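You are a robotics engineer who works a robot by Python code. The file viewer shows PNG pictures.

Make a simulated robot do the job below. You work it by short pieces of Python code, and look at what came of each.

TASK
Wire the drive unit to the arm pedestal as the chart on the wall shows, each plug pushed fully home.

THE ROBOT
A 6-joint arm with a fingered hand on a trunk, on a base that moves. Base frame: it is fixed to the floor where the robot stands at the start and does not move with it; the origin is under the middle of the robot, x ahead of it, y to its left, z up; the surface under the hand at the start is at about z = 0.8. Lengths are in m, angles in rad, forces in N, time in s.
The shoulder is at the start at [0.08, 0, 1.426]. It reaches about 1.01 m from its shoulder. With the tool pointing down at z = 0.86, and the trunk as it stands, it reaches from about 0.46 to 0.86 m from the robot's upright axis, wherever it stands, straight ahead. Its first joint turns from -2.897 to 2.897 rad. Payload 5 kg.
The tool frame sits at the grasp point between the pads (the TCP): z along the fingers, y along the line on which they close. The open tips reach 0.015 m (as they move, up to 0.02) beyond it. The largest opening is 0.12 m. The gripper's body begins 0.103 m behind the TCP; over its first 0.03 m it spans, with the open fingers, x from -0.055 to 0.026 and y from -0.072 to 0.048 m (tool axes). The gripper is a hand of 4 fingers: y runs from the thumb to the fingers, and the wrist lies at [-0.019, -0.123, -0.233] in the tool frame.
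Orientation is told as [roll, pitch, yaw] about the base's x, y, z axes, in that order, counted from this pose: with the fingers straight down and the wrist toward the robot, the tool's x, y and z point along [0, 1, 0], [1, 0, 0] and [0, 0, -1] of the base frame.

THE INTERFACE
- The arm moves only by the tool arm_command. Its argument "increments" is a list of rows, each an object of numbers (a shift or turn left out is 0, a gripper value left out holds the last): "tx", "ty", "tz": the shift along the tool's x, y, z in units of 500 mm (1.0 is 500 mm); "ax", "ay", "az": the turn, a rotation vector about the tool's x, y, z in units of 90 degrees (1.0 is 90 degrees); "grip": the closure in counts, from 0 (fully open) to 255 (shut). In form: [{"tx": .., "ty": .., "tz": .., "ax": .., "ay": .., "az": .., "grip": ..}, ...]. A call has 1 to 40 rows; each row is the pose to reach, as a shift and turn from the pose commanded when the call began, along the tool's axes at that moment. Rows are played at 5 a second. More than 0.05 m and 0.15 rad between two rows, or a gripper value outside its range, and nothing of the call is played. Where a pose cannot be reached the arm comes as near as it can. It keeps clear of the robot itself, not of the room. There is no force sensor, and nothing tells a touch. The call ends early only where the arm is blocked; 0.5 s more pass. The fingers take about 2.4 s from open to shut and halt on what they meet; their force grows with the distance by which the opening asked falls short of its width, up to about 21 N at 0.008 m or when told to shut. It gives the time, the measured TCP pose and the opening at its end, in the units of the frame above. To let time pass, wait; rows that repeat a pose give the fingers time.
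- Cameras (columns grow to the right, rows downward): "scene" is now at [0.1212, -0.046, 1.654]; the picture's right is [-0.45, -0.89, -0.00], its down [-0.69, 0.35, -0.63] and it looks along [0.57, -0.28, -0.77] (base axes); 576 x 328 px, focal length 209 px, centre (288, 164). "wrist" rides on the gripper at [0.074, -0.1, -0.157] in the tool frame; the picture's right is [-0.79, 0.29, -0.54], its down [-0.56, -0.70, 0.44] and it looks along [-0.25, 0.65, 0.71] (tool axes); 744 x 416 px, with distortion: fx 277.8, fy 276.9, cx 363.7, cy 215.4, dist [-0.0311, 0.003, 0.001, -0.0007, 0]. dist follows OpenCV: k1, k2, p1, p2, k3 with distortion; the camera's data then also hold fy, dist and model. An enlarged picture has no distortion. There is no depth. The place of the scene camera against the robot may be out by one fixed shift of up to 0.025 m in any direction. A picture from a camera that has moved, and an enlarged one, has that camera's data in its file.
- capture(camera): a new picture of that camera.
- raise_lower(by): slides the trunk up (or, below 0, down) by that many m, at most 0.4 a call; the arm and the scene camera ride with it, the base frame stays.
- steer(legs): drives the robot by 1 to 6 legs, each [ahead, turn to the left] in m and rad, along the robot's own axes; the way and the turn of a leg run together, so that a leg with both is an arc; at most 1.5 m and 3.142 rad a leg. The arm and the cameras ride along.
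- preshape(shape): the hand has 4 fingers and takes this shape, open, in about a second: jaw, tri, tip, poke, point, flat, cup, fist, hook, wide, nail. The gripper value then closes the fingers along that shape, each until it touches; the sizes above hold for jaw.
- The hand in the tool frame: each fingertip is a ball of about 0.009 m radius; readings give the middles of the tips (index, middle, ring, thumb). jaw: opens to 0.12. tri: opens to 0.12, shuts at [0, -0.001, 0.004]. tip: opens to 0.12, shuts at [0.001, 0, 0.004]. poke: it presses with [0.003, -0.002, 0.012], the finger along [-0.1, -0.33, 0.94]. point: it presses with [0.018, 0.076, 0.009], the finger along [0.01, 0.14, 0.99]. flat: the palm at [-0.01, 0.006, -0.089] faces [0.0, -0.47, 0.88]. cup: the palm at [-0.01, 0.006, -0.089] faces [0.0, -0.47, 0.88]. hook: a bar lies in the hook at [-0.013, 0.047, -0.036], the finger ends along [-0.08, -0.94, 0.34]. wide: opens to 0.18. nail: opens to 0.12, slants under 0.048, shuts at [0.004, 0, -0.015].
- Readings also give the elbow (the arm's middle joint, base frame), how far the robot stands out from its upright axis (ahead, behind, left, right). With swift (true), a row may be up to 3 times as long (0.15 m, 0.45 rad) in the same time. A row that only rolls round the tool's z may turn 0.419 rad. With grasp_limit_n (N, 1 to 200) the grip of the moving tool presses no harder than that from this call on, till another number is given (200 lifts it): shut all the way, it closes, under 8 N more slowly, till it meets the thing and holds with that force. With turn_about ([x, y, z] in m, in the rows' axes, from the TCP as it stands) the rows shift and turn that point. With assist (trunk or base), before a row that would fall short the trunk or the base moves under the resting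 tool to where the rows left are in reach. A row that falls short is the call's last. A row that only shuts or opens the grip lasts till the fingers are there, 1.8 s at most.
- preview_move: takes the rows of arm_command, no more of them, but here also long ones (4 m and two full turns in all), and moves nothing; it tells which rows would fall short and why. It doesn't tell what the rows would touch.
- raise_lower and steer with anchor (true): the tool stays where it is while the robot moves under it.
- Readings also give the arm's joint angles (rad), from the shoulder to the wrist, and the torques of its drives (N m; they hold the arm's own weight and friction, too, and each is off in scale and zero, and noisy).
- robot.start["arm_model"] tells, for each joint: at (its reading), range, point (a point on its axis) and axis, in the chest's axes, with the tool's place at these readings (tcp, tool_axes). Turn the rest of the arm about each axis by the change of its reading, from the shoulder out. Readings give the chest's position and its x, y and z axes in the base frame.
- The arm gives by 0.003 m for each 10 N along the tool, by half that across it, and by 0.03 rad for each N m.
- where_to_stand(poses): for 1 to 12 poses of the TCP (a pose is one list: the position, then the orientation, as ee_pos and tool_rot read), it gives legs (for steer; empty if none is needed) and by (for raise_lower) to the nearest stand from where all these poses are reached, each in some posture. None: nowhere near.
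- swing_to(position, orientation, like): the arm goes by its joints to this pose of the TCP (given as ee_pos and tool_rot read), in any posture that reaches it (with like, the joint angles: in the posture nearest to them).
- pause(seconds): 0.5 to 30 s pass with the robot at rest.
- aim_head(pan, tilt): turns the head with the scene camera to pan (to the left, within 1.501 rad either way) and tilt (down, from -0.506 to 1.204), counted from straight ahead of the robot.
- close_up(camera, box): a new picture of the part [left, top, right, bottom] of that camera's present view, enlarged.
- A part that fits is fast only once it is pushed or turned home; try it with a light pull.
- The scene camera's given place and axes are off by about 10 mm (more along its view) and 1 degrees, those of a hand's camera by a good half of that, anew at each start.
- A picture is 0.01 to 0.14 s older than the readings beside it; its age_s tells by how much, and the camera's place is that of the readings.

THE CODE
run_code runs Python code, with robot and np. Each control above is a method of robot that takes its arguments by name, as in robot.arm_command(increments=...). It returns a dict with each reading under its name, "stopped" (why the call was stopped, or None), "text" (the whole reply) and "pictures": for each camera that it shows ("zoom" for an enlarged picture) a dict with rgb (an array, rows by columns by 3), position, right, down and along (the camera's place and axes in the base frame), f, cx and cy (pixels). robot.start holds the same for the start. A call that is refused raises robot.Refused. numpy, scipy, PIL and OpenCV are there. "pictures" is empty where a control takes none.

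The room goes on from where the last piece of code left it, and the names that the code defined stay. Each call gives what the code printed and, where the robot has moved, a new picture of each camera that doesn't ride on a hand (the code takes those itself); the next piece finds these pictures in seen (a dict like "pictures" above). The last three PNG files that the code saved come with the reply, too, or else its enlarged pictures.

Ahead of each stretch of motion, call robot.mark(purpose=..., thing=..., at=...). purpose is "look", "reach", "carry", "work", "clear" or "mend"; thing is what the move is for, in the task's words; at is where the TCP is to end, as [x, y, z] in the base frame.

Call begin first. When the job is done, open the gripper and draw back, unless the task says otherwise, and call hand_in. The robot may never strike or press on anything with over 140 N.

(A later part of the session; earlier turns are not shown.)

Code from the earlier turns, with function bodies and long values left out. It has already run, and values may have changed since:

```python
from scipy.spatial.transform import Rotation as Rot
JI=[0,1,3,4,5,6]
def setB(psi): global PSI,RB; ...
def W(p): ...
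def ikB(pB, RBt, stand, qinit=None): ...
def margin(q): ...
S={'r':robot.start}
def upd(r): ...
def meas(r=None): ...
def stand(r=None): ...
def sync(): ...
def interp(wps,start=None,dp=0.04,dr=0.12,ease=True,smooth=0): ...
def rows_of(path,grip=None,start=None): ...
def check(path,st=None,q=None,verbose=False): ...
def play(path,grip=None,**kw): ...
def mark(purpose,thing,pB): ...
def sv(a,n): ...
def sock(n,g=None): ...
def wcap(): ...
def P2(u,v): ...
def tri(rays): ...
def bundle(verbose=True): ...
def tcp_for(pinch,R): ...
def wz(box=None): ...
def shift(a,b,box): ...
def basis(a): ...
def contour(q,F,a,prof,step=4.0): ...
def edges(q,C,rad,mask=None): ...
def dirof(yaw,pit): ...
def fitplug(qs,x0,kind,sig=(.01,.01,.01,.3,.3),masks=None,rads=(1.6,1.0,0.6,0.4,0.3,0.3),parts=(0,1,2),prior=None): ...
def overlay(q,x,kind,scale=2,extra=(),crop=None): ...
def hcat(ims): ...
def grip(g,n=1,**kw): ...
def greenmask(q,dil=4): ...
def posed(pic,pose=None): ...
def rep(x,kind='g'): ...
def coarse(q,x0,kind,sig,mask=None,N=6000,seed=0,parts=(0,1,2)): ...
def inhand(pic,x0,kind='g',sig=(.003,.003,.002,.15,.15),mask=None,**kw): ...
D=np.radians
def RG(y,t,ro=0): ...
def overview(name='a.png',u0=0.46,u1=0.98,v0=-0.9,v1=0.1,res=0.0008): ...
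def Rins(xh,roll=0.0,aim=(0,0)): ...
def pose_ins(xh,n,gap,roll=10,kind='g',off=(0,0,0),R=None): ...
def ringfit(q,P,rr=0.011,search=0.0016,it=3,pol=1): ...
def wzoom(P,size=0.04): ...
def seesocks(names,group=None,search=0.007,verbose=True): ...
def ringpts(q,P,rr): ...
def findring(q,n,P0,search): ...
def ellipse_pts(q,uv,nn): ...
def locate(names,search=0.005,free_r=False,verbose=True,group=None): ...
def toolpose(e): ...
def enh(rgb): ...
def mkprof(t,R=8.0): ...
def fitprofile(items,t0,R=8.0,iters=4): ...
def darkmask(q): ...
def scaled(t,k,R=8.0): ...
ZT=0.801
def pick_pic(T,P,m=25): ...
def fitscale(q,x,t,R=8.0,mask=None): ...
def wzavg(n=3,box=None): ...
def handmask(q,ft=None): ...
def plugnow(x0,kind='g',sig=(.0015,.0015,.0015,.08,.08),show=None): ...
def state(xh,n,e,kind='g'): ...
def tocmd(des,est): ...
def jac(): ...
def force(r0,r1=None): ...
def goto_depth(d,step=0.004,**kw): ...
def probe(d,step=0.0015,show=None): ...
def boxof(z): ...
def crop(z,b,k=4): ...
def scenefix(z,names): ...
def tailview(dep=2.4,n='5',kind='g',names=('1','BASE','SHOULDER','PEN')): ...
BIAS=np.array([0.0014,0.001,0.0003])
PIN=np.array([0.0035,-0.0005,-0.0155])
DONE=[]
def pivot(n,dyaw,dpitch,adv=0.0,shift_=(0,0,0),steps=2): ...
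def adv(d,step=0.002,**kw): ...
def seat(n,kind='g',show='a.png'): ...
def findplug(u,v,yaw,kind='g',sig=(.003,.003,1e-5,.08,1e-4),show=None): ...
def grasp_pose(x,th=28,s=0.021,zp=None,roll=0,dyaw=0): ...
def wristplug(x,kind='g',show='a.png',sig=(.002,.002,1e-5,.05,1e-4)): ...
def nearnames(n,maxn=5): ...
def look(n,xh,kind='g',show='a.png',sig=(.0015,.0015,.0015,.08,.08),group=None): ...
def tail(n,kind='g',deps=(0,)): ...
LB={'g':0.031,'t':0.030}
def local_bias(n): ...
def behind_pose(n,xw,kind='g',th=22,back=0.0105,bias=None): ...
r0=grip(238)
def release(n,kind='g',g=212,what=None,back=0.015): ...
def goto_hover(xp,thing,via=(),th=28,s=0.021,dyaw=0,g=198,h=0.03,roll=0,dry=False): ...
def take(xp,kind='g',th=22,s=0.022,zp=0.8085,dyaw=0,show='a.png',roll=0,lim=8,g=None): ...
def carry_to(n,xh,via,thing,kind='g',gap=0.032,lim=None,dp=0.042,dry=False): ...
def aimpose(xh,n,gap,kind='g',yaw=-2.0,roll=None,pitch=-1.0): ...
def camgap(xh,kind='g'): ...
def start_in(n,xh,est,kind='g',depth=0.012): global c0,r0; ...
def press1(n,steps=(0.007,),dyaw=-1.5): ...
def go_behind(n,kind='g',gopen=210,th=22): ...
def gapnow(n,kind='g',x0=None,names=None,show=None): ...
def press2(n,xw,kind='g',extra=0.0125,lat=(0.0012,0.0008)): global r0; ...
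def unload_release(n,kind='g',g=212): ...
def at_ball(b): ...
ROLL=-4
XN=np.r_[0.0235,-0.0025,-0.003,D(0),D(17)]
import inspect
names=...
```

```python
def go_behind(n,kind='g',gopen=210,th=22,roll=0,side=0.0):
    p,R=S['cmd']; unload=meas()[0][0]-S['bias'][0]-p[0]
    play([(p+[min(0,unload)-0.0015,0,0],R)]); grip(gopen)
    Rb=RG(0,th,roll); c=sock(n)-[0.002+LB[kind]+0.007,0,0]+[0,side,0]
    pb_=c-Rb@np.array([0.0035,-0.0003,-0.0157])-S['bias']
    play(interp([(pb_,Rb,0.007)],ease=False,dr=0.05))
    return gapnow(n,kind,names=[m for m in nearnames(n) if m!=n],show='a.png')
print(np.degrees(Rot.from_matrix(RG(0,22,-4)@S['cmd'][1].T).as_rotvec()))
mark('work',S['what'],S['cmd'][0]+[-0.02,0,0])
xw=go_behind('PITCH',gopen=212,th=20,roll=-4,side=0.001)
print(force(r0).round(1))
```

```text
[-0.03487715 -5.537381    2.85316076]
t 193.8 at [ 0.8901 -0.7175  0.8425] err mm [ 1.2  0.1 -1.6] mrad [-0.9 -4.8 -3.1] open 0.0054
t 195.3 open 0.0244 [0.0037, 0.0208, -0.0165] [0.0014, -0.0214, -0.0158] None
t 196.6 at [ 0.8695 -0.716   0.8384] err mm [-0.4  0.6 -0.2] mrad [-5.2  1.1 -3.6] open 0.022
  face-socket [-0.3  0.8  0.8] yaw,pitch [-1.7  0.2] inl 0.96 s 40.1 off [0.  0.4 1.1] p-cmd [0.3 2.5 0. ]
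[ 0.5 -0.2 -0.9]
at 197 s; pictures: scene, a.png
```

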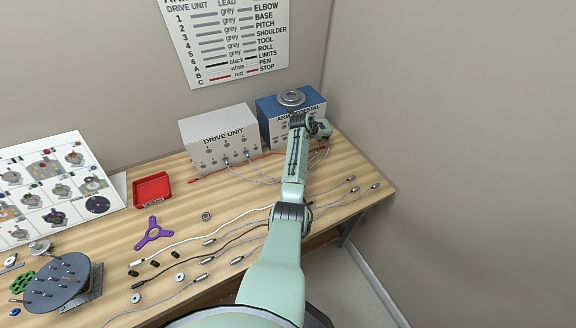

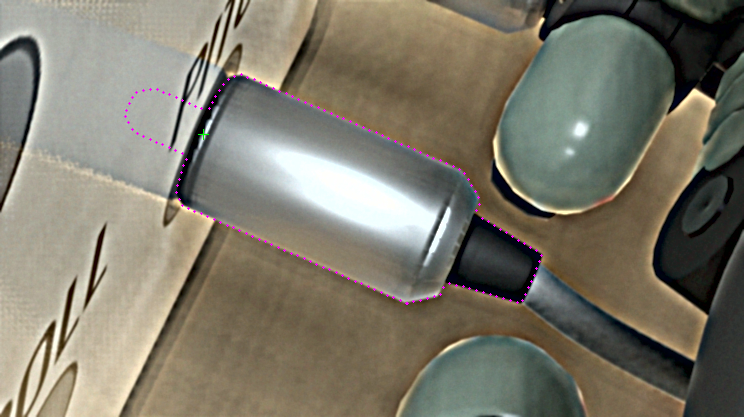

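```python
DONE.append('PITCH')
im=overview('a.png',v1=0.15)
for nm,(u,v,y) in dict(g3R=(0.617,-0.758,-90),g2R=(0.564,-0.739,-90),g1R=(0.545,-0.822,-88),g1L=(0.521,-0.206,92),g2L=(0.562,-0.122,90),g3L=(0.615,-0.141,90),g0R=(0.517,-0.126,-91)).items():
    print(nm,end=' '); 
    try: findplug(u,v,y)
    except Exception as e: print(e)
```

```text
g3R plug [ 0.6177 -0.7574] yaw -89.7 inl 0.97 sc 1.06
g2R plug [ 0.5656 -0.7378] yaw -89.7 inl 0.95 sc 1.07
g1R plug [ 0.5441 -0.8217] yaw -87.7 inl 0.94 sc 1.03
g1L plug [ 0.5201 -0.2066] yaw 92.1 inl 0.99 sc 1.16
g2L plug [ 0.5622 -0.1221] yaw 90.2 inl 0.95 sc 1.13
g3L plug [ 0.6158 -0.1415] yaw 89.8 inl 0.96 sc 1.15
g0R plug [ 0.5204 -0.1288] yaw -89.7 inl 0.99 sc 1.15
at 197 s; pictures: a.png
```

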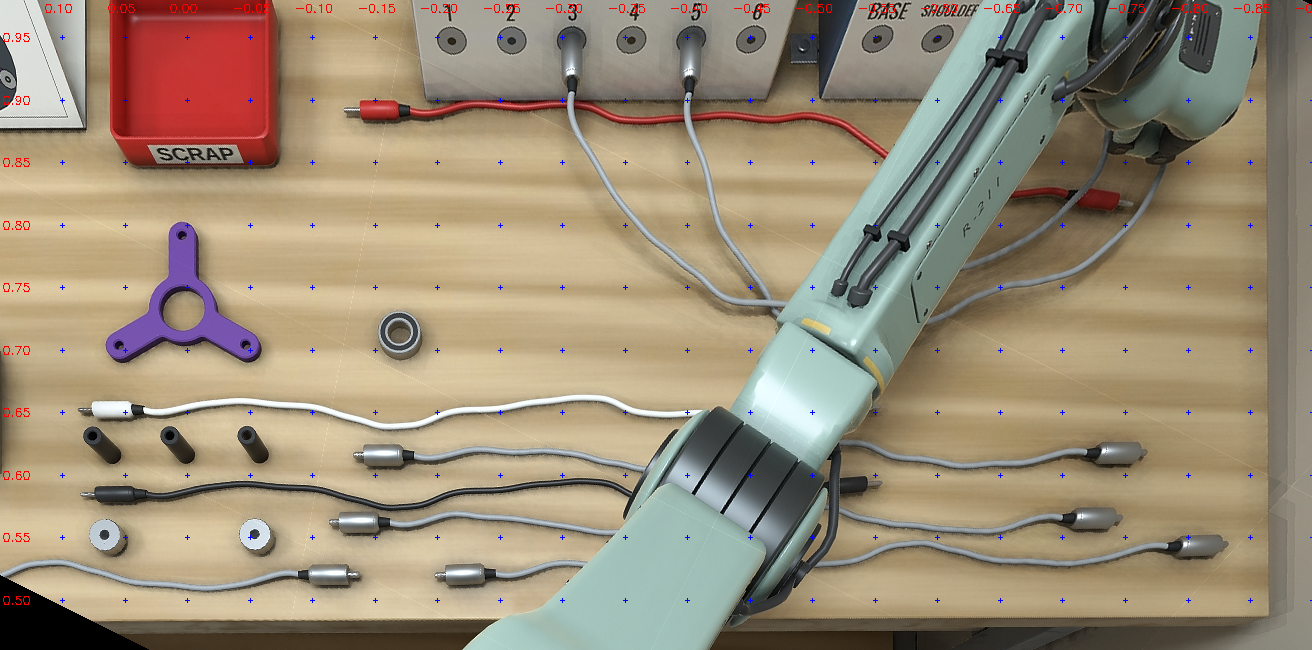

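```python
st=stand(); print(st)
print(S['r']['joint angles'])
```

```text
[np.float64(0.166018922911589), np.float64(-0.2256192528027603), np.float64(0.006456004969121729), np.float64(1.2725)]
[0.595, 0.71, 0.0, 1.127, -0.443, -1.178, 1.121]
at 197 s; pictures: none, as the robot has not moved
```

```python
def best(p,R,st):
    s=ikB(p,R,st)
    if not s: return None
    q0=np.array(S['r']['joint angles'])
    return sorted([(round(float(margin(q)),2),q[JI].round(2).tolist()) for q in s],key=lambda t:-t[0])
P={}
for nm,(u,v,y) in dict(g1R=(0.546,-0.824,-88),g2R=(0.567,-0.740,-90),g3R=(0.619,-0.7595,-90),g1L=(0.52,-0.2066,92),g2L=(0.562,-0.122,90),g3L=(0.616,-0.1415,90),g0R=(0.52,-0.129,-90)).items():
    P[nm]=grasp_pose(np.array([u,v,0.809,D(y),0]),21,0.022,0.8085)
for n in ['BASE','SHOULDER','ELBOW','ROLL','1','2','4','6']:
    P[n]=aimpose(XN,n,-0.02)
for z in (1.272,1.32,1.36,1.40):
    st=stand(); st[3]=z; print('chest',z)
    for k,(p,R) in P.items():
        b=best(p,R,st); print('  ',k,b and b[:2])
```

```text
chest 1.272
   g1R [(0.15, [0.86, 0.69, 1.05, -0.74, -1.86, 2.21]), (0.15, [0.86, 0.69, 1.05, 2.4, 1.86, -0.94])]
   g2R [(-0.02, [0.74, 0.58, 1.26, -0.75, -2.03, 2.26]), (-0.02, [0.74, 0.58, 1.26, 2.39, 2.03, -0.88])]
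   g3R [(0.06, [0.7, 0.74, 0.96, -0.71, -1.95, 2.38]), (0.06, [0.7, 0.74, 0.96, 2.43, 1.95, -0.76])]
   g1L [(0.11, [0.62, -0.42, 2.46, 0.63, -1.63, -0.35]), (0.11, [0.62, -0.42, 2.46, -2.51, 1.63, 2.79])]
   g2L [(0.11, [0.11, -0.41, 2.45, 0.36, -1.4, 0.08]), (-0.06, [0.11, -0.41, 2.45, -2.78, 1.4, -3.06])]
   g3L [(0.22, [0.16, -0.25, 2.34, 0.39, -1.46, 0.05]), (-0.09, [0.16, -0.25, 2.34, -2.75, 1.46, -3.09])]
   g0R [(-0.76, [-0.49, 0.23, 1.81, 0.1, -2.77, -2.44]), (-0.76, [-0.49, 0.23, 1.81, -3.04, 2.77, 0.7])]
   BASE [(0.52, [0.3, 0.62, 1.33, -0.62, -1.49, 1.3]), (0.34, [0.3, 0.62, 1.33, 2.52, 1.49, -1.84])]
   SHOULDER [(0.58, [0.37, 0.66, 1.26, -0.59, -1.43, 1.27]), (0.31, [0.37, 0.66, 1.26, 2.55, 1.43, -1.88])]
   ELBOW [(0.65, [0.43, 0.71, 1.17, -0.56, -1.36, 1.24]), (0.28, [0.43, 0.71, 1.17, 2.58, 1.36, -1.91])]
   ROLL [(0.73, [0.5, 0.77, 1.06, -0.54, -1.28, 1.21]), (0.26, [0.5, 0.77, 1.06, 2.6, 1.28, -1.93])]
   1 [(0.18, [-0.25, 0.6, 1.37, -0.79, -1.83, 1.67]), (0.18, [-0.25, 0.6, 1.37, 2.35, 1.83, -1.47])]
   2 [(0.21, [-0.17, 0.58, 1.41, -0.78, -1.79, 1.61]), (0.21, [-0.17, 0.58, 1.41, 2.36, 1.79, -1.53])]
   4 [(0.3, [-0.02, 0.55, 1.45, -0.74, -1.71, 1.49]), (0.3, [-0.02, 0.55, 1.45, 2.41, 1.71, -1.65])]
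   6 [(0.4, [0.14, 0.57, 1.43, -0.68, -1.61, 1.39]), (0.4, [0.14, 0.57, 1.43, 2.46, 1.61, -1.75])]
chest 1.32
   g1R [(0.26, [0.86, 0.7, 0.9, -0.72, -1.75, 2.3]), (0.26, [0.86, 0.7, 0.9, 2.42, 1.75, -0.84])]
   g2R [(0.08, [0.74, 0.57, 1.14, -0.72, -1.93, 2.35]), (0.08, [0.74, 0.57, 1.14, 2.43, 1.93, -0.79])]
   g3R [(0.17, [0.7, 0.75, 0.8, -0.68, -1.84, 2.48]), (0.17, [0.7, 0.75, 0.8, 2.46, 1.84, -0.66])]
   g1L [(0.23, [0.62, -0.46, 2.34, 0.63, -1.5, -0.45]), (0.23, [0.62, -0.46, 2.34, -2.51, 1.5, 2.7])]
   g2L [(0.24, [0.11, -0.45, 2.33, 0.37, -1.25, 0.02]), (-0.12, [0.11, -0.45, 2.33, -2.77, 1.25, -3.12])]
   g3L [(0.34, [0.16, -0.3, 2.23, 0.4, -1.32, -0.01]), (-0.13, [0.16, -0.3, 2.23, -2.74, 1.32, 3.13])]
   g0R [(-0.62, [-0.49, 0.19, 1.71, 0.08, -2.63, -2.46]), (-0.62, [-0.49, 0.19, 1.71, -3.07, 2.63, 0.68])]
   BASE [(0.62, [0.3, 0.59, 1.24, -0.63, -1.39, 1.37]), (0.35, [0.3, 0.59, 1.24, 2.52, 1.39, -1.77])]
   SHOULDER [(0.68, [0.37, 0.63, 1.17, -0.6, -1.32, 1.34]), (0.32, [0.37, 0.63, 1.17, 2.54, 1.32, -1.81])]
   ELBOW [(0.76, [0.43, 0.69, 1.07, -0.58, -1.25, 1.3]), (0.3, [0.43, 0.69, 1.07, 2.56, 1.25, -1.84])]
   ROLL [(0.84, [0.5, 0.76, 0.94, -0.56, -1.17, 1.28]), (0.28, [0.5, 0.76, 0.94, 2.58, 1.17, -1.86])]
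   1 [(0.26, [-0.25, 0.57, 1.28, -0.78, -1.74, 1.76]), (0.26, [-0.25, 0.57, 1.28, 2.37, 1.74, -1.38])]
   2 [(0.3, [-0.17, 0.55, 1.32, -0.76, -1.71, 1.7]), (0.3, [-0.17, 0.55, 1.32, 2.38, 1.71, -1.45])]
   4 [(0.39, [-0.02, 0.52, 1.36, -0.73, -1.62, 1.58]), (0.39, [-0.02, 0.52, 1.36, 2.41, 1.62, -1.57])]
   6 [(0.49, [0.14, 0.54, 1.34, -0.68, -1.51, 1.47]), (0.4, [0.14, 0.54, 1.34, 2.46, 1.51, -1.67])]
chest 1.36
   g1R [(0.36, [0.86, 0.72, 0.73, -0.71, -1.64, 2.4]), (0.36, [0.86, 0.72, 0.73, 2.44, 1.64, -0.74])]
   g2R [(0.17, [0.74, 0.57, 1.01, -0.69, -1.84, 2.44]), (0.17, [0.74, 0.57, 1.01, 2.45, 1.84, -0.71])]
   g3R [(0.3, [0.7, 0.79, 0.59, -0.66, -1.71, 2.58]), (0.3, [0.7, 0.79, 0.59, 2.48, 1.71, -0.56])]
   g1L [(0.34, [0.62, -0.48, 2.23, 0.64, -1.4, -0.52]), (0.34, [0.62, -0.48, 2.23, -2.5, 1.4, 2.62])]
   g2L [(0.35, [0.11, -0.47, 2.22, 0.39, -1.13, -0.03]), (-0.11, [0.11, -0.47, 2.22, -2.75, 1.13, 3.11])]
   g3L [(0.44, [0.16, -0.32, 2.12, 0.42, -1.2, -0.06]), (-0.08, [0.16, -0.32, 2.12, -2.73, 1.2, 3.08])]
   g0R [(-0.51, [-0.49, 0.18, 1.61, 0.06, -2.52, -2.48]), (-0.51, [-0.49, 0.18, 1.61, -3.08, 2.52, 0.66])]
   BASE [(0.7, [0.3, 0.58, 1.14, -0.64, -1.3, 1.44]), (0.36, [0.3, 0.58, 1.14, 2.5, 1.3, -1.7])]
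   SHOULDER [(0.77, [0.37, 0.63, 1.06, -0.62, -1.23, 1.4]), (0.34, [0.37, 0.63, 1.06, 2.52, 1.23, -1.74])]
   ELBOW [(0.85, [0.43, 0.69, 0.95, -0.6, -1.16, 1.37]), (0.32, [0.43, 0.69, 0.95, 2.54, 1.16, -1.77])]
   ROLL [(0.77, [0.5, 0.76, 0.81, -0.6, -1.06, 1.36]), (0.32, [0.5, 0.76, 0.81, 2.55, 1.06, -1.78])]
   1 [(0.34, [-0.25, 0.56, 1.18, -0.77, -1.67, 1.84]), (0.34, [-0.25, 0.56, 1.18, 2.38, 1.67, -1.3])]
   2 [(0.38, [-0.17, 0.53, 1.23, -0.76, -1.63, 1.77]), (0.38, [-0.17, 0.53, 1.23, 2.38, 1.63, -1.37])]
   4 [(0.47, [-0.02, 0.51, 1.27, -0.73, -1.54, 1.65]), (0.45, [-0.02, 0.51, 1.27, 2.41, 1.54, -1.49])]
   6 [(0.58, [0.14, 0.52, 1.24, -0.69, -1.43, 1.54]), (0.41, [0.14, 0.52, 1.24, 2.45, 1.43, -1.6])]
chest 1.4
   g1R [(0.4, [0.86, 0.81, 0.44, -0.71, -1.48, 2.53]), (0.4, [0.86, 0.81, 0.44, 2.43, 1.48, -0.61])]
   g2R [(0.28, [0.74, 0.6, 0.85, -0.67, -1.73, 2.53]), (0.28, [0.74, 0.6, 0.85, 2.47, 1.73, -0.62])]
   g3R None
   g1L [(0.46, [0.62, -0.48, 2.11, 0.66, -1.31, -0.59]), (0.38, [0.62, -0.48, 2.11, -2.48, 1.31, 2.55])]
   g2L [(0.46, [0.11, -0.47, 2.1, 0.42, -1.02, -0.08]), (-0.06, [0.11, -0.47, 2.1, -2.73, 1.02, 3.06])]
   g3L [(0.55, [0.16, -0.32, 2.01, 0.44, -1.09, -0.12]), (-0.02, [0.16, -0.32, 2.01, -2.7, 1.09, 3.03])]
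   g0R [(-0.4, [-0.49, 0.17, 1.5, 0.06, -2.4, -2.49]), (-0.4, [-0.49, 0.17, 1.5, -3.09, 2.4, 0.65])]
   BASE [(0.8, [0.3, 0.58, 1.02, -0.66, -1.21, 1.52]), (0.39, [0.3, 0.58, 1.02, 2.48, 1.21, -1.63])]
   SHOULDER [(0.87, [0.37, 0.63, 0.93, -0.65, -1.13, 1.48]), (0.37, [0.37, 0.63, 0.93, 2.49, 1.13, -1.66])]
   ELBOW [(0.77, [0.43, 0.7, 0.8, -0.64, -1.05, 1.46]), (0.36, [0.43, 0.7, 0.8, 2.5, 1.05, -1.68])]
   ROLL [(0.58, [0.5, 0.8, 0.61, -0.65, -0.94, 1.47]), (0.37, [0.5, 0.8, 0.61, 2.49, 0.94, -1.67])]
   1 [(0.43, [-0.25, 0.56, 1.06, -0.76, -1.58, 1.92]), (0.43, [-0.25, 0.56, 1.06, 2.38, 1.58, -1.22])]
   2 [(0.46, [-0.17, 0.53, 1.11, -0.76, -1.55, 1.85]), (0.46, [-0.17, 0.53, 1.11, 2.39, 1.55, -1.29])]
   4 [(0.55, [-0.02, 0.5, 1.16, -0.73, -1.45, 1.72]), (0.45, [-0.02, 0.5, 1.16, 2.41, 1.45, -1.42])]
   6 [(0.66, [0.14, 0.52, 1.13, -0.7, -1.34, 1.61]), (0.42, [0.14, 0.52, 1.13, 2.44, 1.34, -1.53])]
at 197 s; pictures: none, as the robot has not moved
```

```python
p,R=S['cmd']; mark('clear','plug in PITCH',p+[0,0,0.088])
r=upd(robot.raise_lower(by=0.088)); print(r['stopped'],stand()); sync(); print(S['cmd'][0],meas()[0])
xp=np.array([0.5441+0.0022,-0.8217-0.0023,ZT+0.008,D(-87.7),0])
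p,R=S['cmd']
via=[(p+[-0.07,0,0.01],RG(-10,21,0)),(np.array([0.62,-0.775,0.92]),RG(-70,21,0))]
ok=goto_hover(xp,'right plug of the front grey lead',via=via,th=21,s=0.022,g=198)
if ok: xp=wristplug(xp)
```

```text
None [np.float64(0.16586237940880252), np.float64(-0.22681737388668105), np.float64(0.006647644882454151), np.float64(1.3587)]
[ 0.87134551 -0.71508923  0.9257    ] [ 0.87134551 -0.71508923  0.9257    ]
rows 17 min margin 0.19 max joint step 0.13 end q [ 0.86  0.71  0.75 -0.71 -1.65  2.39]
t 201.8 at [ 0.5429 -0.8067  0.8227] err mm [-0.7 -1.4 -0.3] mrad [-1.4 -1.1  6. ] open 0.0261
wrist plug [ 0.5477 -0.8236] yaw -88.1 moved [1.4 0.4] inl 0.98 sc 0.95
at 202 s; pictures: scene, a.png
```

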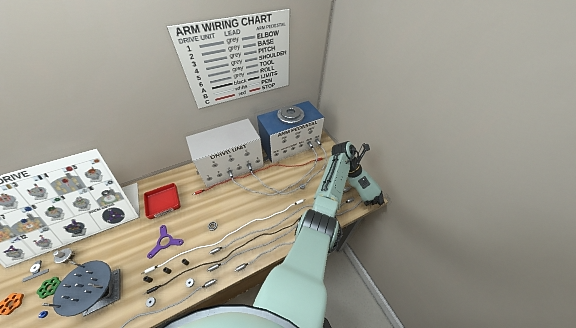

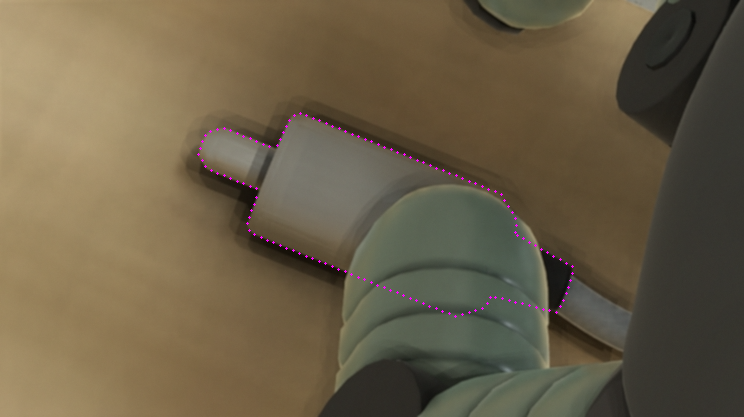

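```python
xh=take(xp,'g',th=21)
```

```text
t 203.2 at [ 0.5454 -0.8055  0.7954] err mm [ 0.3 -0.6  2.9] mrad [-3.3 -4.1  2.3] open 0.0264
  tips [0.0038, 0.0233, -0.0145] [0.0027, -0.0224, -0.017] F [-0.   0.1 -2.3]
t 203.9 open 0.0177 [0.0052, 0.0161, -0.0148] [0.0025, -0.0192, -0.0177] None
t 204.7 open 0.0117 [0.0052, 0.0128, -0.0146] [0.0029, -0.0181, -0.0186] None
  F [-0.5 -0.  -1.5]
face [23.4 -3.6 -6.5] yaw,tilt [-2.2 20.6] pinch s 21.7 off [-0.9 -0.2  2.5]
  n 198 inl 0.98 sc 1.03 tips [0.0052, 0.0128, -0.0146] [0.0029, -0.0181, -0.0186]
at 205 s; pictures: scene, a.png
```

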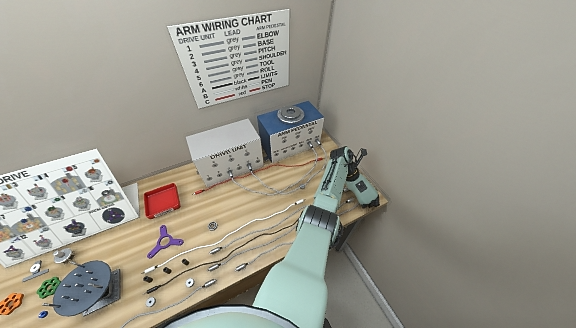

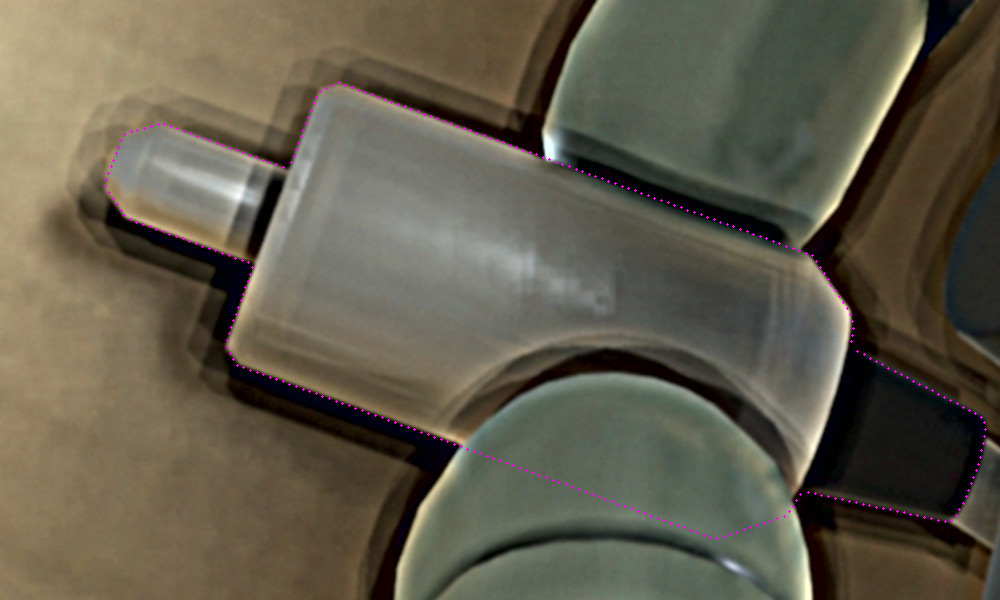

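```python
ROLL=5
p,R=S['cmd']
via=[(p+[0,0,0.016],R,0.008),(np.array([0.56,-0.77,0.91]),RG(-75,20,0)),(np.array([0.67,-0.63,0.99]),RG(-35,18,2)),(np.array([0.78,-0.55,0.95]),RG(-8,17,4))]
ok=carry_to('BASE',XN,via,'grey lead plug to BASE','g',gap=0.03,lim=12)
if ok:
    grip(255,grasp_limit_n=200)
    xh,est=look('BASE',XN,sig=(.002,.002,.002,.08,.12))
```

```text
rows 21 min margin 0.07 max joint step 0.22 end q [ 0.35  0.61  1.15 -0.47 -1.36  1.38]
t 209.2 at [ 0.8446 -0.535   0.8457] err mm [-0.7  0.2  1.8] mrad [-1.3 -0.8  4.9] open 0.0081
t 209.8 open 0.008 [0.0052, 0.0114, -0.0146] [0.0025, -0.0172, -0.0174] None
  rings [('BASE', 60, 0.26), ('SHOULDER', 60, 0.19), ('PEN', 60, 0.19)] corr [ 0.3 -0.1 -1.1  0.8 -0.3  0. ] r 11.010 b 0.13
face [23.5 -3.9 -4.8] yaw,tilt [-3.9 21.9] pinch s 22.4 off [-1.1  0.5  2.9]
  n 172 inl 0.93 sc 0.92 tips [0.0052, 0.0114, -0.0146] [0.0025, -0.0172, -0.0174]
tip-socket [-33.1   2.6   2.1] dir deg [ 2.3 -5.5] p-cmd [-1.2  1.7  1.3] rot [-0.8 -2.6  3.3]
at 210 s; pictures: scene, a.png
```

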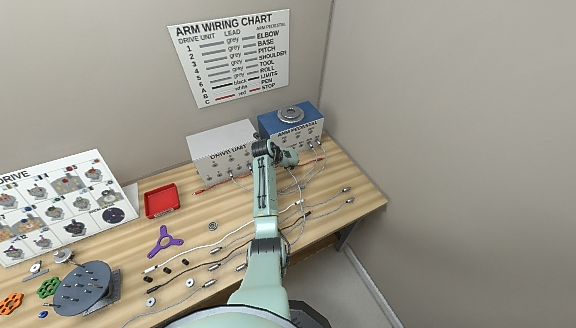

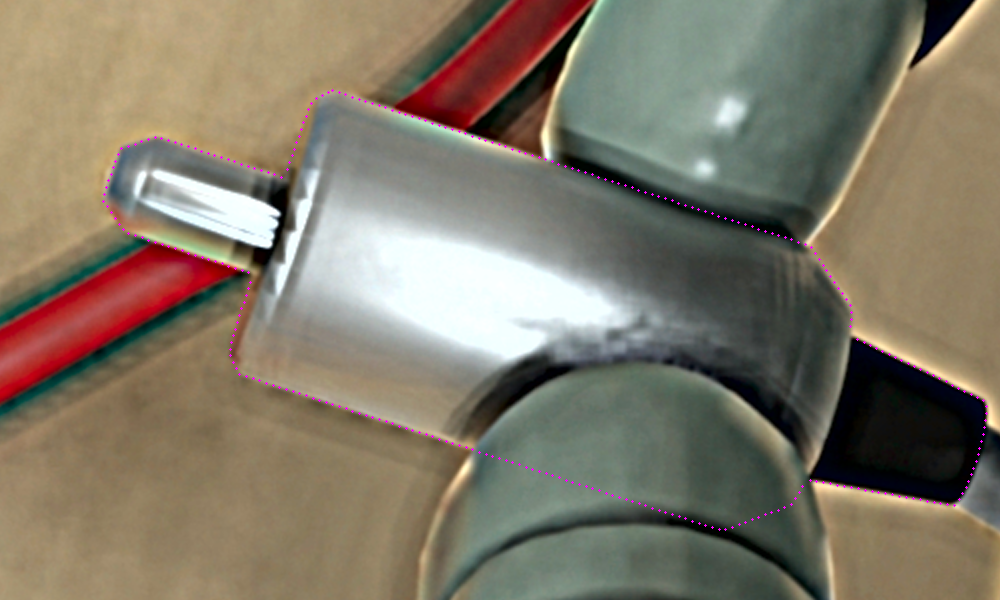

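```python
S['what']='grey lead plug into BASE'
xh=start_in('BASE',xh,est,'g',depth=0.012)
```

```text
t 211.1 at [ 0.8711 -0.5353  0.8413] err mm [-0.9  0.4  1.9] mrad [-0.4 -4.3  0.8] open 0.0077
  rings [('BASE', 59, 0.33), ('SHOULDER', 59, 0.25), ('PEN', 60, 0.18)] corr [-0.2 -0.  -0.8  1.6 -0.2 -1.5] r 11.006 b 0.15
face [23.7 -4.1 -4.8] yaw,tilt [-4.5 22. ] pinch s 21.9 off [-0.9  1.   2.5]
  n 176 inl 0.97 sc 0.96 tips [0.0062, 0.0101, -0.0136] [0.0025, -0.0172, -0.0174]
tip-socket [-6.9 -0.7  0.7] dir deg [-1.6 -1. ] p-cmd [-1.1  0.8  1.8] rot [ 2.1 -3.7  1. ]
t 212.7 at [ 0.8852 -0.5357  0.839 ] err mm [-5.7 -0.6  0.3] mrad [ 3.7 -3.8 -2.2] open 0.0076
F [10.6 -0.3 -0.1] hand 7.2 [0.0051, 0.0109, -0.0154] [0.0028, -0.0163, -0.0165]
at 213 s; pictures: scene, 841_zoom.png, 842_zoom.png, 843_zoom.png
```

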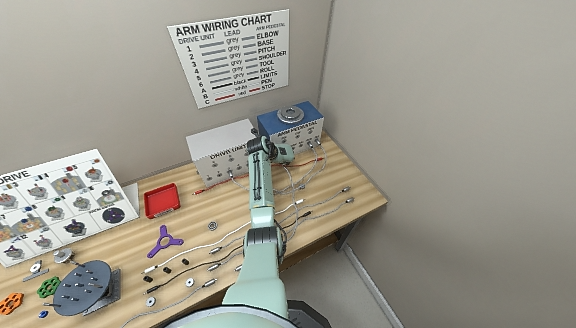

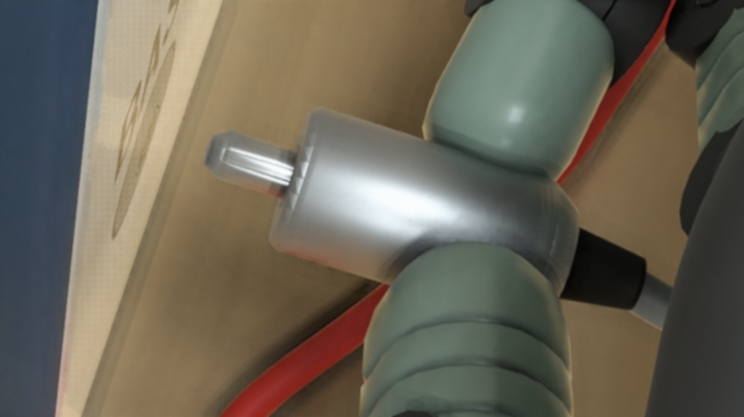

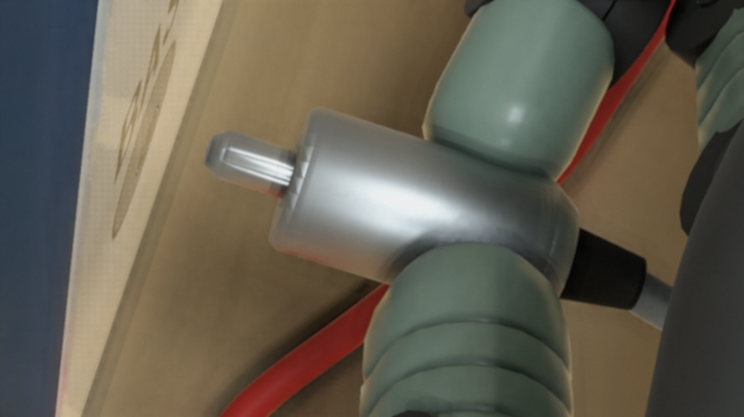

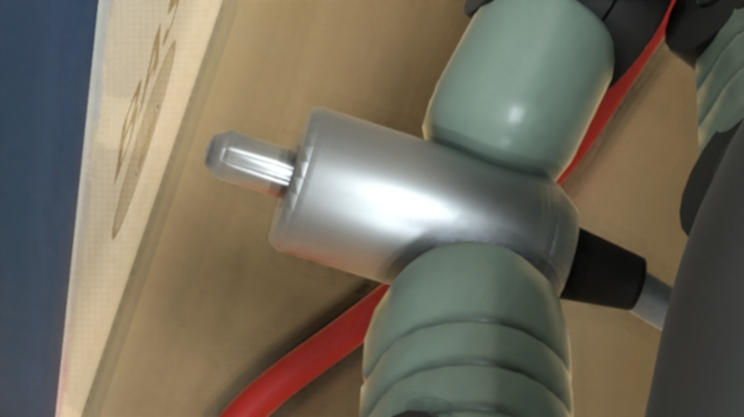

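```python
press1('BASE',steps=(0.004,0.004))
sv(enh(wzoom(sock('BASE')-[0.02,0,0],0.04)['rgb']),'a.png')
```

```text
t 213.5 at [ 0.8881 -0.5353  0.8396] err mm [-6.8 -0.5  0.9] mrad [ 2.5 -5.7  0.8] open 0.0073
F [10.7  0.3 -0.2] hand 10.1 [0.0051, 0.0109, -0.0154] [0.0028, -0.0163, -0.0165]
t 214.4 at [ 0.892 -0.536  0.841] err mm [-6.9 -1.4  2.3] mrad [ 6.  -9.2  1.6] open 0.0073
F [13.6  0.9 -0.5] hand 14.0 [0.0047, 0.011, -0.0139] [-0.0015, -0.0147, -0.0181]
at 214 s; pictures: scene, a.png
```

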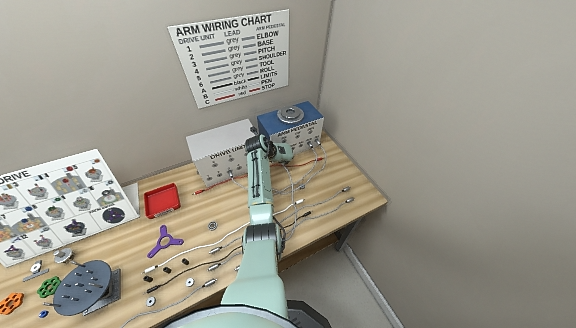

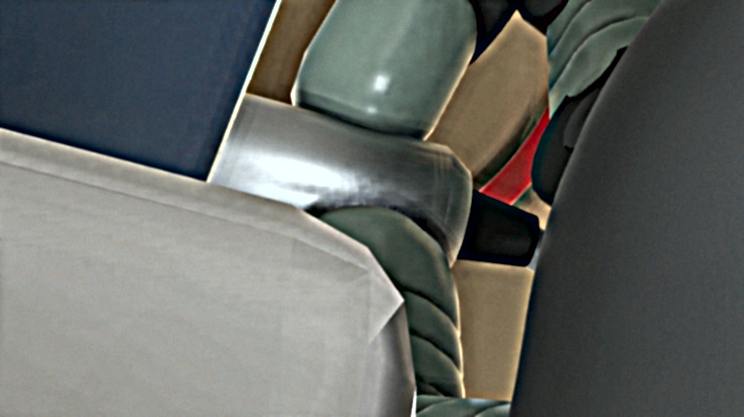

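```python
xw=go_behind('BASE',gopen=210,th=22,roll=0)
```

```text
t 214.9 at [ 0.8905 -0.5353  0.8406] err mm [-1.1 -0.7  1.9] mrad [ 2.3 -6.7  0.8] open 0.0068
t 216.4 open 0.0235 [0.0048, 0.0198, -0.0149] [0.0018, -0.0216, -0.0171] None
t 217.7 at [ 0.8706 -0.5339  0.8379] err mm [-0.6  0.9  2. ] mrad [ 0.  -1.   0.5] open 0.0224
  face-socket [-0.2 -0.1 -0.4] yaw,pitch [-1.9 -2.2] inl 0.92 s 40.5 off [0.  0.5 0.3] p-cmd [-1.6  1.2  2.2]
at 218 s; pictures: scene, a.png
```

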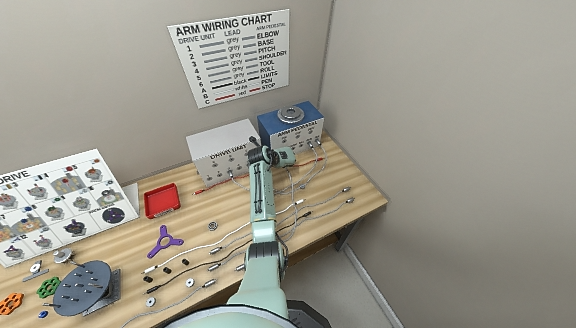

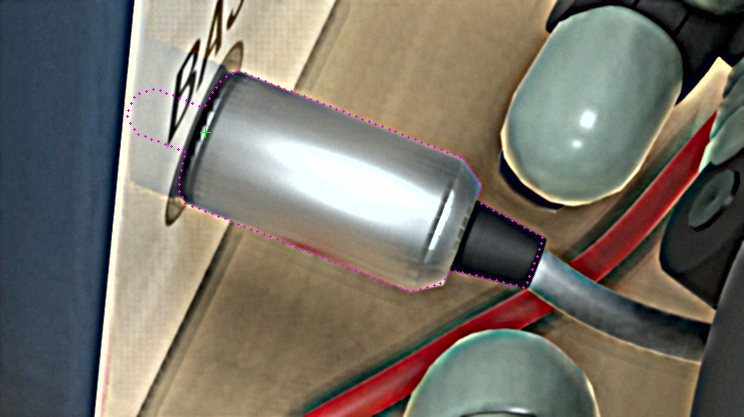

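```python
DONE.append('BASE')
im=overview('a.png',v1=0.15)
```

```text
at 218 s; pictures: a.png
```

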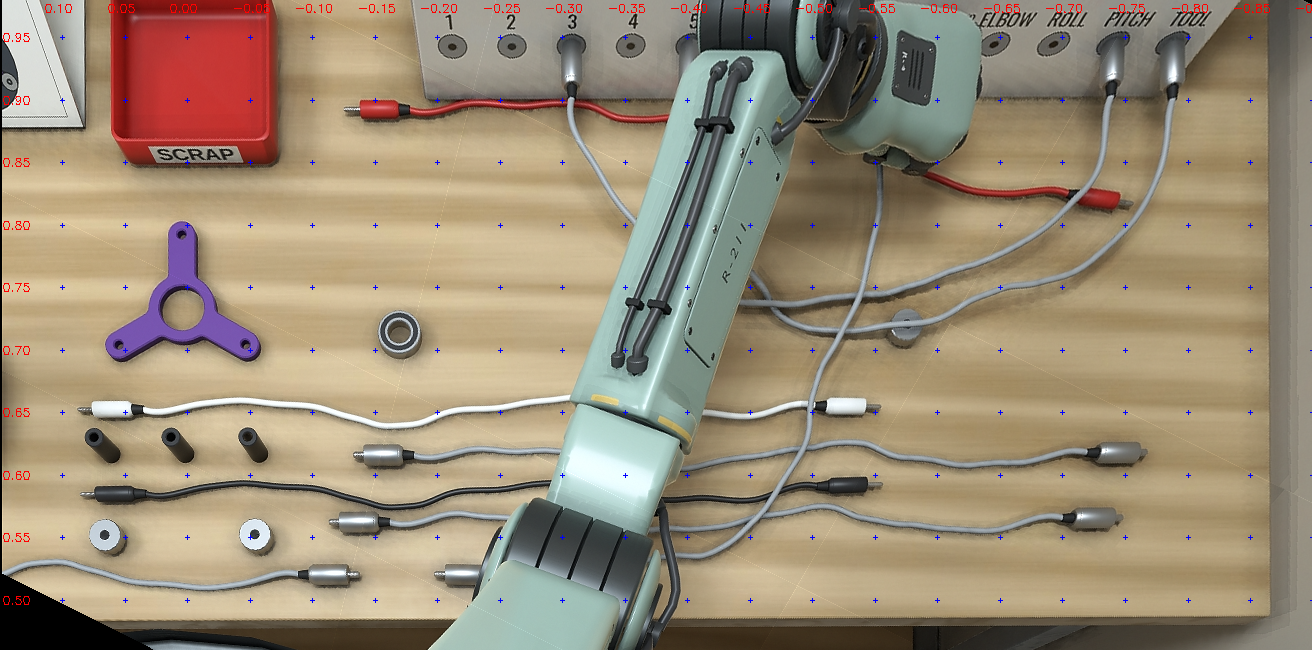

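```python
xp=np.array([0.5205,-0.2066,ZT+0.008,D(92.1),0])
p,R=S['cmd']
via=[(p+[-0.004,0,0.02],R,0.015),(p+[-0.04,0.01,0.07],RG(5,22,0)),(np.array([0.60,-0.30,0.92]),RG(70,21,0))]
ok=goto_hover(xp,'left plug of the BASE lead',via=via,th=21,s=0.022,g=None) if False else None
def goto_hover(xp,thing,via=(),th=28,s=0.021,dyaw=0,g=198,h=0.03,roll=0,dry=False,hold=0):
    pg,Rg=grasp_pose(xp,th,s,None,roll,dyaw); hov=pg+[0,0,h]
    wps=list(via)+[(hov+[0,0,0.02],Rg),(hov,Rg,0.015)]
    path=interp(wps,dp=0.042,dr=0.135,smooth=2); qs=check(path+[(pg,Rg)])
    t=robot.preview_move(increments=rows_of(path[:40]))['text']
    if dry or qs is None or not t.startswith('every'): print('NOT MOVED',t[:200],qs and [round(float(margin(q)),2) for q in qs]); return False
    if hold:
        mark('clear','plug in '+DONE[-1],path[hold][0])
    else: mark('reach',thing,pg)
    gs=[None]*hold+[g]*(len(path)-hold)
    r=play(path,grip=gs if hold else g); return r['stopped'] is None
```

```text
at 218 s; pictures: none, as the robot has not moved
```

```python
def goto_hover(xp,thing,via=(),th=28,s=0.021,dyaw=0,g=198,h=0.03,roll=0,dry=False,hold=0):
    pg,Rg=grasp_pose(xp,th,s,None,roll,dyaw); hov=pg+[0,0,h]
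    wps=list(via)+[(hov+[0,0,0.02],Rg),(hov,Rg,0.015)]
    path=interp(wps,dp=0.042,dr=0.135,smooth=2); qs=check(path+[(pg,Rg)])
    t=robot.preview_move(increments=rows_of(path[:40]))['text']
    if dry or qs is None or not t.startswith('every'): print('NOT MOVED',t[:200],qs and [round(float(margin(q)),2) for q in qs]); return False
    mark('reach',thing,pg)
    r=play(path,grip=[None]*hold+[g]*(len(path)-hold)); return r['stopped'] is None
ok=goto_hover(xp,'left plug of the BASE lead',via=via,th=21,s=0.022,g=198,hold=4)
if ok: xp=wristplug(xp)
```

```text
rows 19 min margin 0.13 max joint step 0.15 end q [ 0.62 -0.48  2.24  0.64 -1.41 -0.52]
NOT MOVED would fall short: row 14, 15, 16, 17, 18 (row 14: the arm would meet the robot's body; short by 0.028 m and 0.087 rad; no clear posture reaches the last pose from here; it does with the base 0.1 m ahe [0.73, 0.69, 0.64, 0.59, 0.57, 0.56, 0.49, 0.4, 0.32, 0.25, 0.19, 0.15, 0.13, 0.14, 0.17, 0.21, 0.23, 0.25, 0.33]
at 218 s; pictures: scene
```

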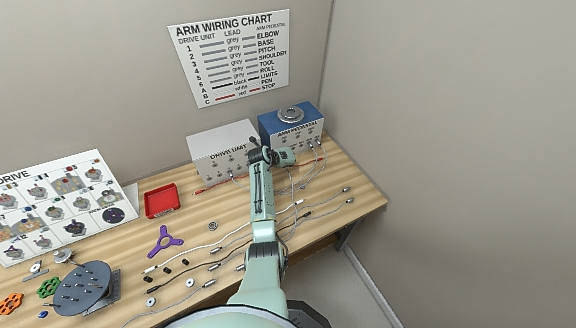

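```python
def ori(R):
    R0=np.array([[0,1,0],[1,0,0],[0,0,-1.]]).T
    return Rot.from_matrix(RB@R@R0.T).as_euler('xyz')
print(ori(S['cmd'][1]),S['r']['tool_rot'])
def pose6(p,R): return [float(x) for x in np.r_[W(p),ori(R)]]
pg,Rg=grasp_pose(xp,21,0.022,0.8085)
print(robot.preview_move(increments=rows_of([(pg+[0,0,0.05],Rg)]))['text'])
print(robot.preview_move(increments=rows_of([(pg,Rg)]))['text'])
for du in (0.02,0.04,0.06,0.08):
    print(du,robot.preview_move(increments=rows_of([(pg+[du,0,0.05],Rg)]))['text'][:60])
for dz in (-0.05,-0.1,-0.15):
    print('dz',dz,robot.preview_move(increments=rows_of([(pg+[0,0,0.05+dz],Rg)]))['text'][:100])
for k in ('g2L','g3L'):
    p,R=P[k]; print(k,robot.preview_move(increments=rows_of([(p+[0,0,0.05],R)]))['text'][:260])
print(robot.where_to_stand(poses=[pose6(pg+[0,0,0.05],Rg),pose6(pg,Rg),pose6(*P['2'])])['text'])
```

```text
[ 0.38397244  0.         -1.8675023 ] [0.385, 0.0, -1.867]
would fall short: row 1 (row 1: the arm would meet the robot's body; short by 0.124 m and 0.436 rad; no clear posture reaches the last pose from here; it does with the base 0.1 m ahead and 0.0 to the left; it does with the tool turned by [0.07, 0.244, 0.087] rad about the base axes; with assist the robot looks for a place from which the rows are in reach)
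fingertips at the last pose, as now bent (base frame): [[0.447, -0.377, 0.859], [0.416, -0.398, 0.892], [0.407, -0.421, 0.894], [0.407, -0.369, 0.86]]
would fall short: row 1 (row 1: the arm would meet the robot's body; short by 0.139 m and 0.471 rad; no clear posture reaches the last pose from here; it does with the base 0.1 m ahead and 0.0 to the left; it does with the tool turned by [0.122, 0.471, 0.192] rad about the base axes; with assist the robot looks for a place from which the rows are in reach)
fingertips at the last pose, as now bent (base frame): [[0.448, -0.377, 0.809], [0.416, -0.398, 0.842], [0.407, -0.421, 0.844], [0.407, -0.369, 0.811]]
0.02 would fall short: row 1 (row 1: the arm would meet the robot
0.04 would fall short: row 1 (row 1: the arm would meet the robot
0.06 would fall short: row 1 (row 1: the arm would meet the robot
0.08 every row is in reach
fingertips at the last pose, as now be
dz -0.05 would fall short: row 1 (row 1: the arm would meet the robot's body; short by 0.139 m and 0.471 rad;
dz -0.1 would fall short: row 1 (row 1: the arm would meet the robot's body; short by 0.147 m and 0.489 rad;
dz -0.15 would fall short: row 1 (row 1: the arm would meet the robot's body; short by 0.153 m and 0.506 rad;
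g2L would fall short: row 1 (row 1: the arm would meet the robot's body; short by 0.14 m and 0.436 rad; no clear posture reaches the last pose from here; it does with the base -0.1 m ahead and 0.0 to the left; it does with the tool turned by [0.07, 0.227, 0.087] r
g3L would fall short: row 1 (row 1: the arm would meet the robot's body; short by 0.011 m and 0.035 rad; the last pose is in reach with the trunk moved by -0.05 m; with assist the robot looks for a place from which the rows are in reach)
fingertips at the last pos
legs: [[0.0, 0.785], [0.1061, 0.0], [0.0, -0.785]]
by: 0.0
at 218 s; pictures: scene
```

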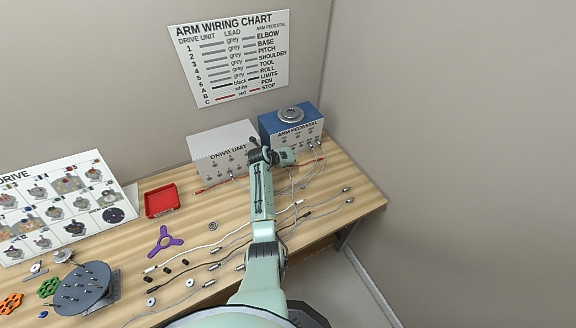

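```python
def tryat(p,R,du=0,dv=0,dz=0):
    st=stand(); st[0]+=du; st[1]+=dv; st[3]+=dz
    b=best(p,R,st)
    if not b: return 'x'
    t=robot.preview_move(increments=rows_of([(p-[du,dv,dz],R)]))['text']
    return ('%.2f'%b[0][0])+('' if t.startswith('every') else ('B' if 'body' in t[:90] else '!'))
keys=['g1L','g2L','g3L','g2R','g3R','SHOULDER','ELBOW','ROLL','1','2','4','6']
print(' '*14,keys)
for du in (-0.06,-0.08,-0.10):
    for dz in (-0.08,-0.04,0):
        print(du,dz,[tryat(P[k][0]+([0,0,0.03] if k[-1]=='L' and k[0]=='g' else 0),P[k][1],du,0,dz) for k in keys])
```

```text
['g1L', 'g2L', 'g3L', 'g2R', 'g3R', 'SHOULDER', 'ELBOW', 'ROLL', '1', '2', '4', '6']
-0.06 -0.08 ['0.15', '0.17', '0.30', '0.03', '0.21', '0.70', '0.77', '0.57', '0.30', '0.33', '0.40', '0.50']
-0.06 -0.04 ['0.24B', '0.26', '0.39', '0.13', 'x', '0.78', '0.63', '0.31', '0.38', '0.41', '0.48', '0.58']
-0.06 0 ['0.34B', '0.36B', '0.48', '0.24', 'x', '0.62', '0.37', 'x', '0.47', '0.49', '0.57', '0.67']
-0.08 -0.08 ['0.19', '0.22', '0.35', '0.06', 'x', '0.74', '0.57', 'x', '0.35', '0.37', '0.45', '0.54']
-0.08 -0.04 ['0.27', '0.31', '0.44', '0.16', 'x', '0.59', '0.31', 'x', '0.43', '0.46', '0.53', '0.63']
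-0.08 0 ['0.37', '0.40', '0.53', '0.31', 'x', '0.27', 'x', 'x', '0.53', '0.55', '0.62', '0.73']
-0.1 -0.08 ['0.23', '0.27', '0.41', '0.10', 'x', '0.52', 'x', 'x', '0.41', '0.43', '0.50', '0.60']
-0.1 -0.04 ['0.31', '0.35', '0.49', '0.22', 'x', 'x', 'x', 'x', '0.51', '0.52', '0.58', '0.69']
-0.1 0 ['0.41', '0.45', '0.58', 'x', 'x', 'x', 'x', 'x', '0.24', '0.47', '0.57', '0.51']
at 218 s; pictures: scene
```

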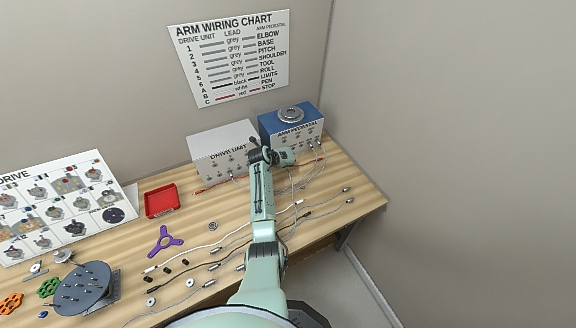

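```python
p,R=S['cmd']; mark('clear','plug in BASE',p+[-0.03,0.01,0.08])
play(interp([(p+[-0.004,0,0.02],R,0.015),(p+[-0.03,0.01,0.08],RG(5,22,0))],ease=False,smooth=1))
mark('reach','left plug of the BASE lead',pg)
r=upd(robot.steer(legs=[[-0.08,0.0]])); print(r['stopped'],np.round(stand(),4)); sync()
via=[(np.array([0.60,-0.30,0.92]),RG(70,21,0))]
ok=goto_hover(xp,'left plug of the BASE lead',via=via,th=21,s=0.022,g=198)
if ok: xp=wristplug(xp,sig=(.004,.004,1e-5,.05,1e-4))
```

```text
t 219.1 at [ 0.8405 -0.5248  0.9171] err mm [-0.7 -0.   1.2] mrad [0.9 1.1 3.2] open 0.0224
None [ 0.0895 -0.2268  0.0081  1.3584]
rows 16 min margin 0.28 max joint step 0.13 end q [ 0.44 -0.3   2.12  0.57 -1.36 -0.34]
t 223.7 at [ 0.5189 -0.2272  0.8244] err mm [-1.4  0.1  1.4] mrad [ 5.6 -3.8  2.1] open 0.0271
wrist plug [ 0.5214 -0.205 ] yaw 89.1 moved [0.9 1.6] inl 0.77 sc 0.88
at 224 s; pictures: scene, a.png
```

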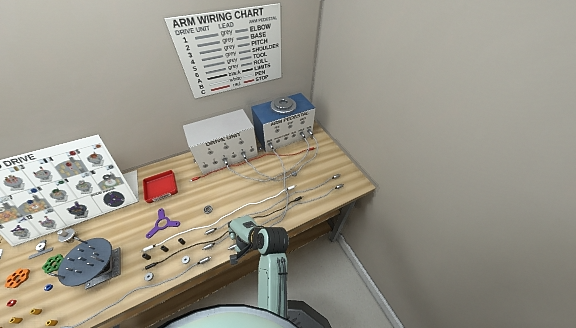

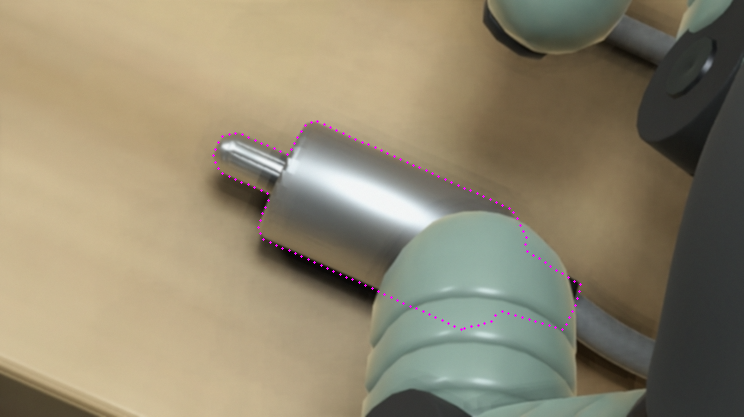

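```python
xp2=wristplug(np.r_[xp[:3],D(91.5),0],sig=(.001,.001,1e-5,.03,1e-4),show=None)
xp=0.5*(xp+xp2)
xh=take(xp,'g',th=21)
```

```text
wrist plug [ 0.5214 -0.205 ] yaw 89.1 moved [0. 0.] inl 0.77 sc 0.88
t 224.3 at [ 0.518  -0.2275  0.8237] err mm [-2.1 -1.7 31.2] mrad [ 2.5 -3.  52.7] open 0.0271
  tips [0.0037, 0.0226, -0.0155] [0.002, -0.0233, -0.0172] F [ 0.6  0.1 -0.5]
t 226.2 open 0.0 [0.0058, 0.0063, -0.0133] [0.0029, -0.0088, -0.017] None
  F [ 0.  -0.2  0.2]
face [ 30.2  -3.3 -13.6] yaw,tilt [ 8.7 28.6] pinch s 22.9 off [ 5.9 -5.1 -9.4]
  n 36 inl 0.86 sc 0.26 tips [0.0058, 0.0063, -0.0133] [0.0029, -0.0088, -0.017]
at 226 s; pictures: scene, a.png
```

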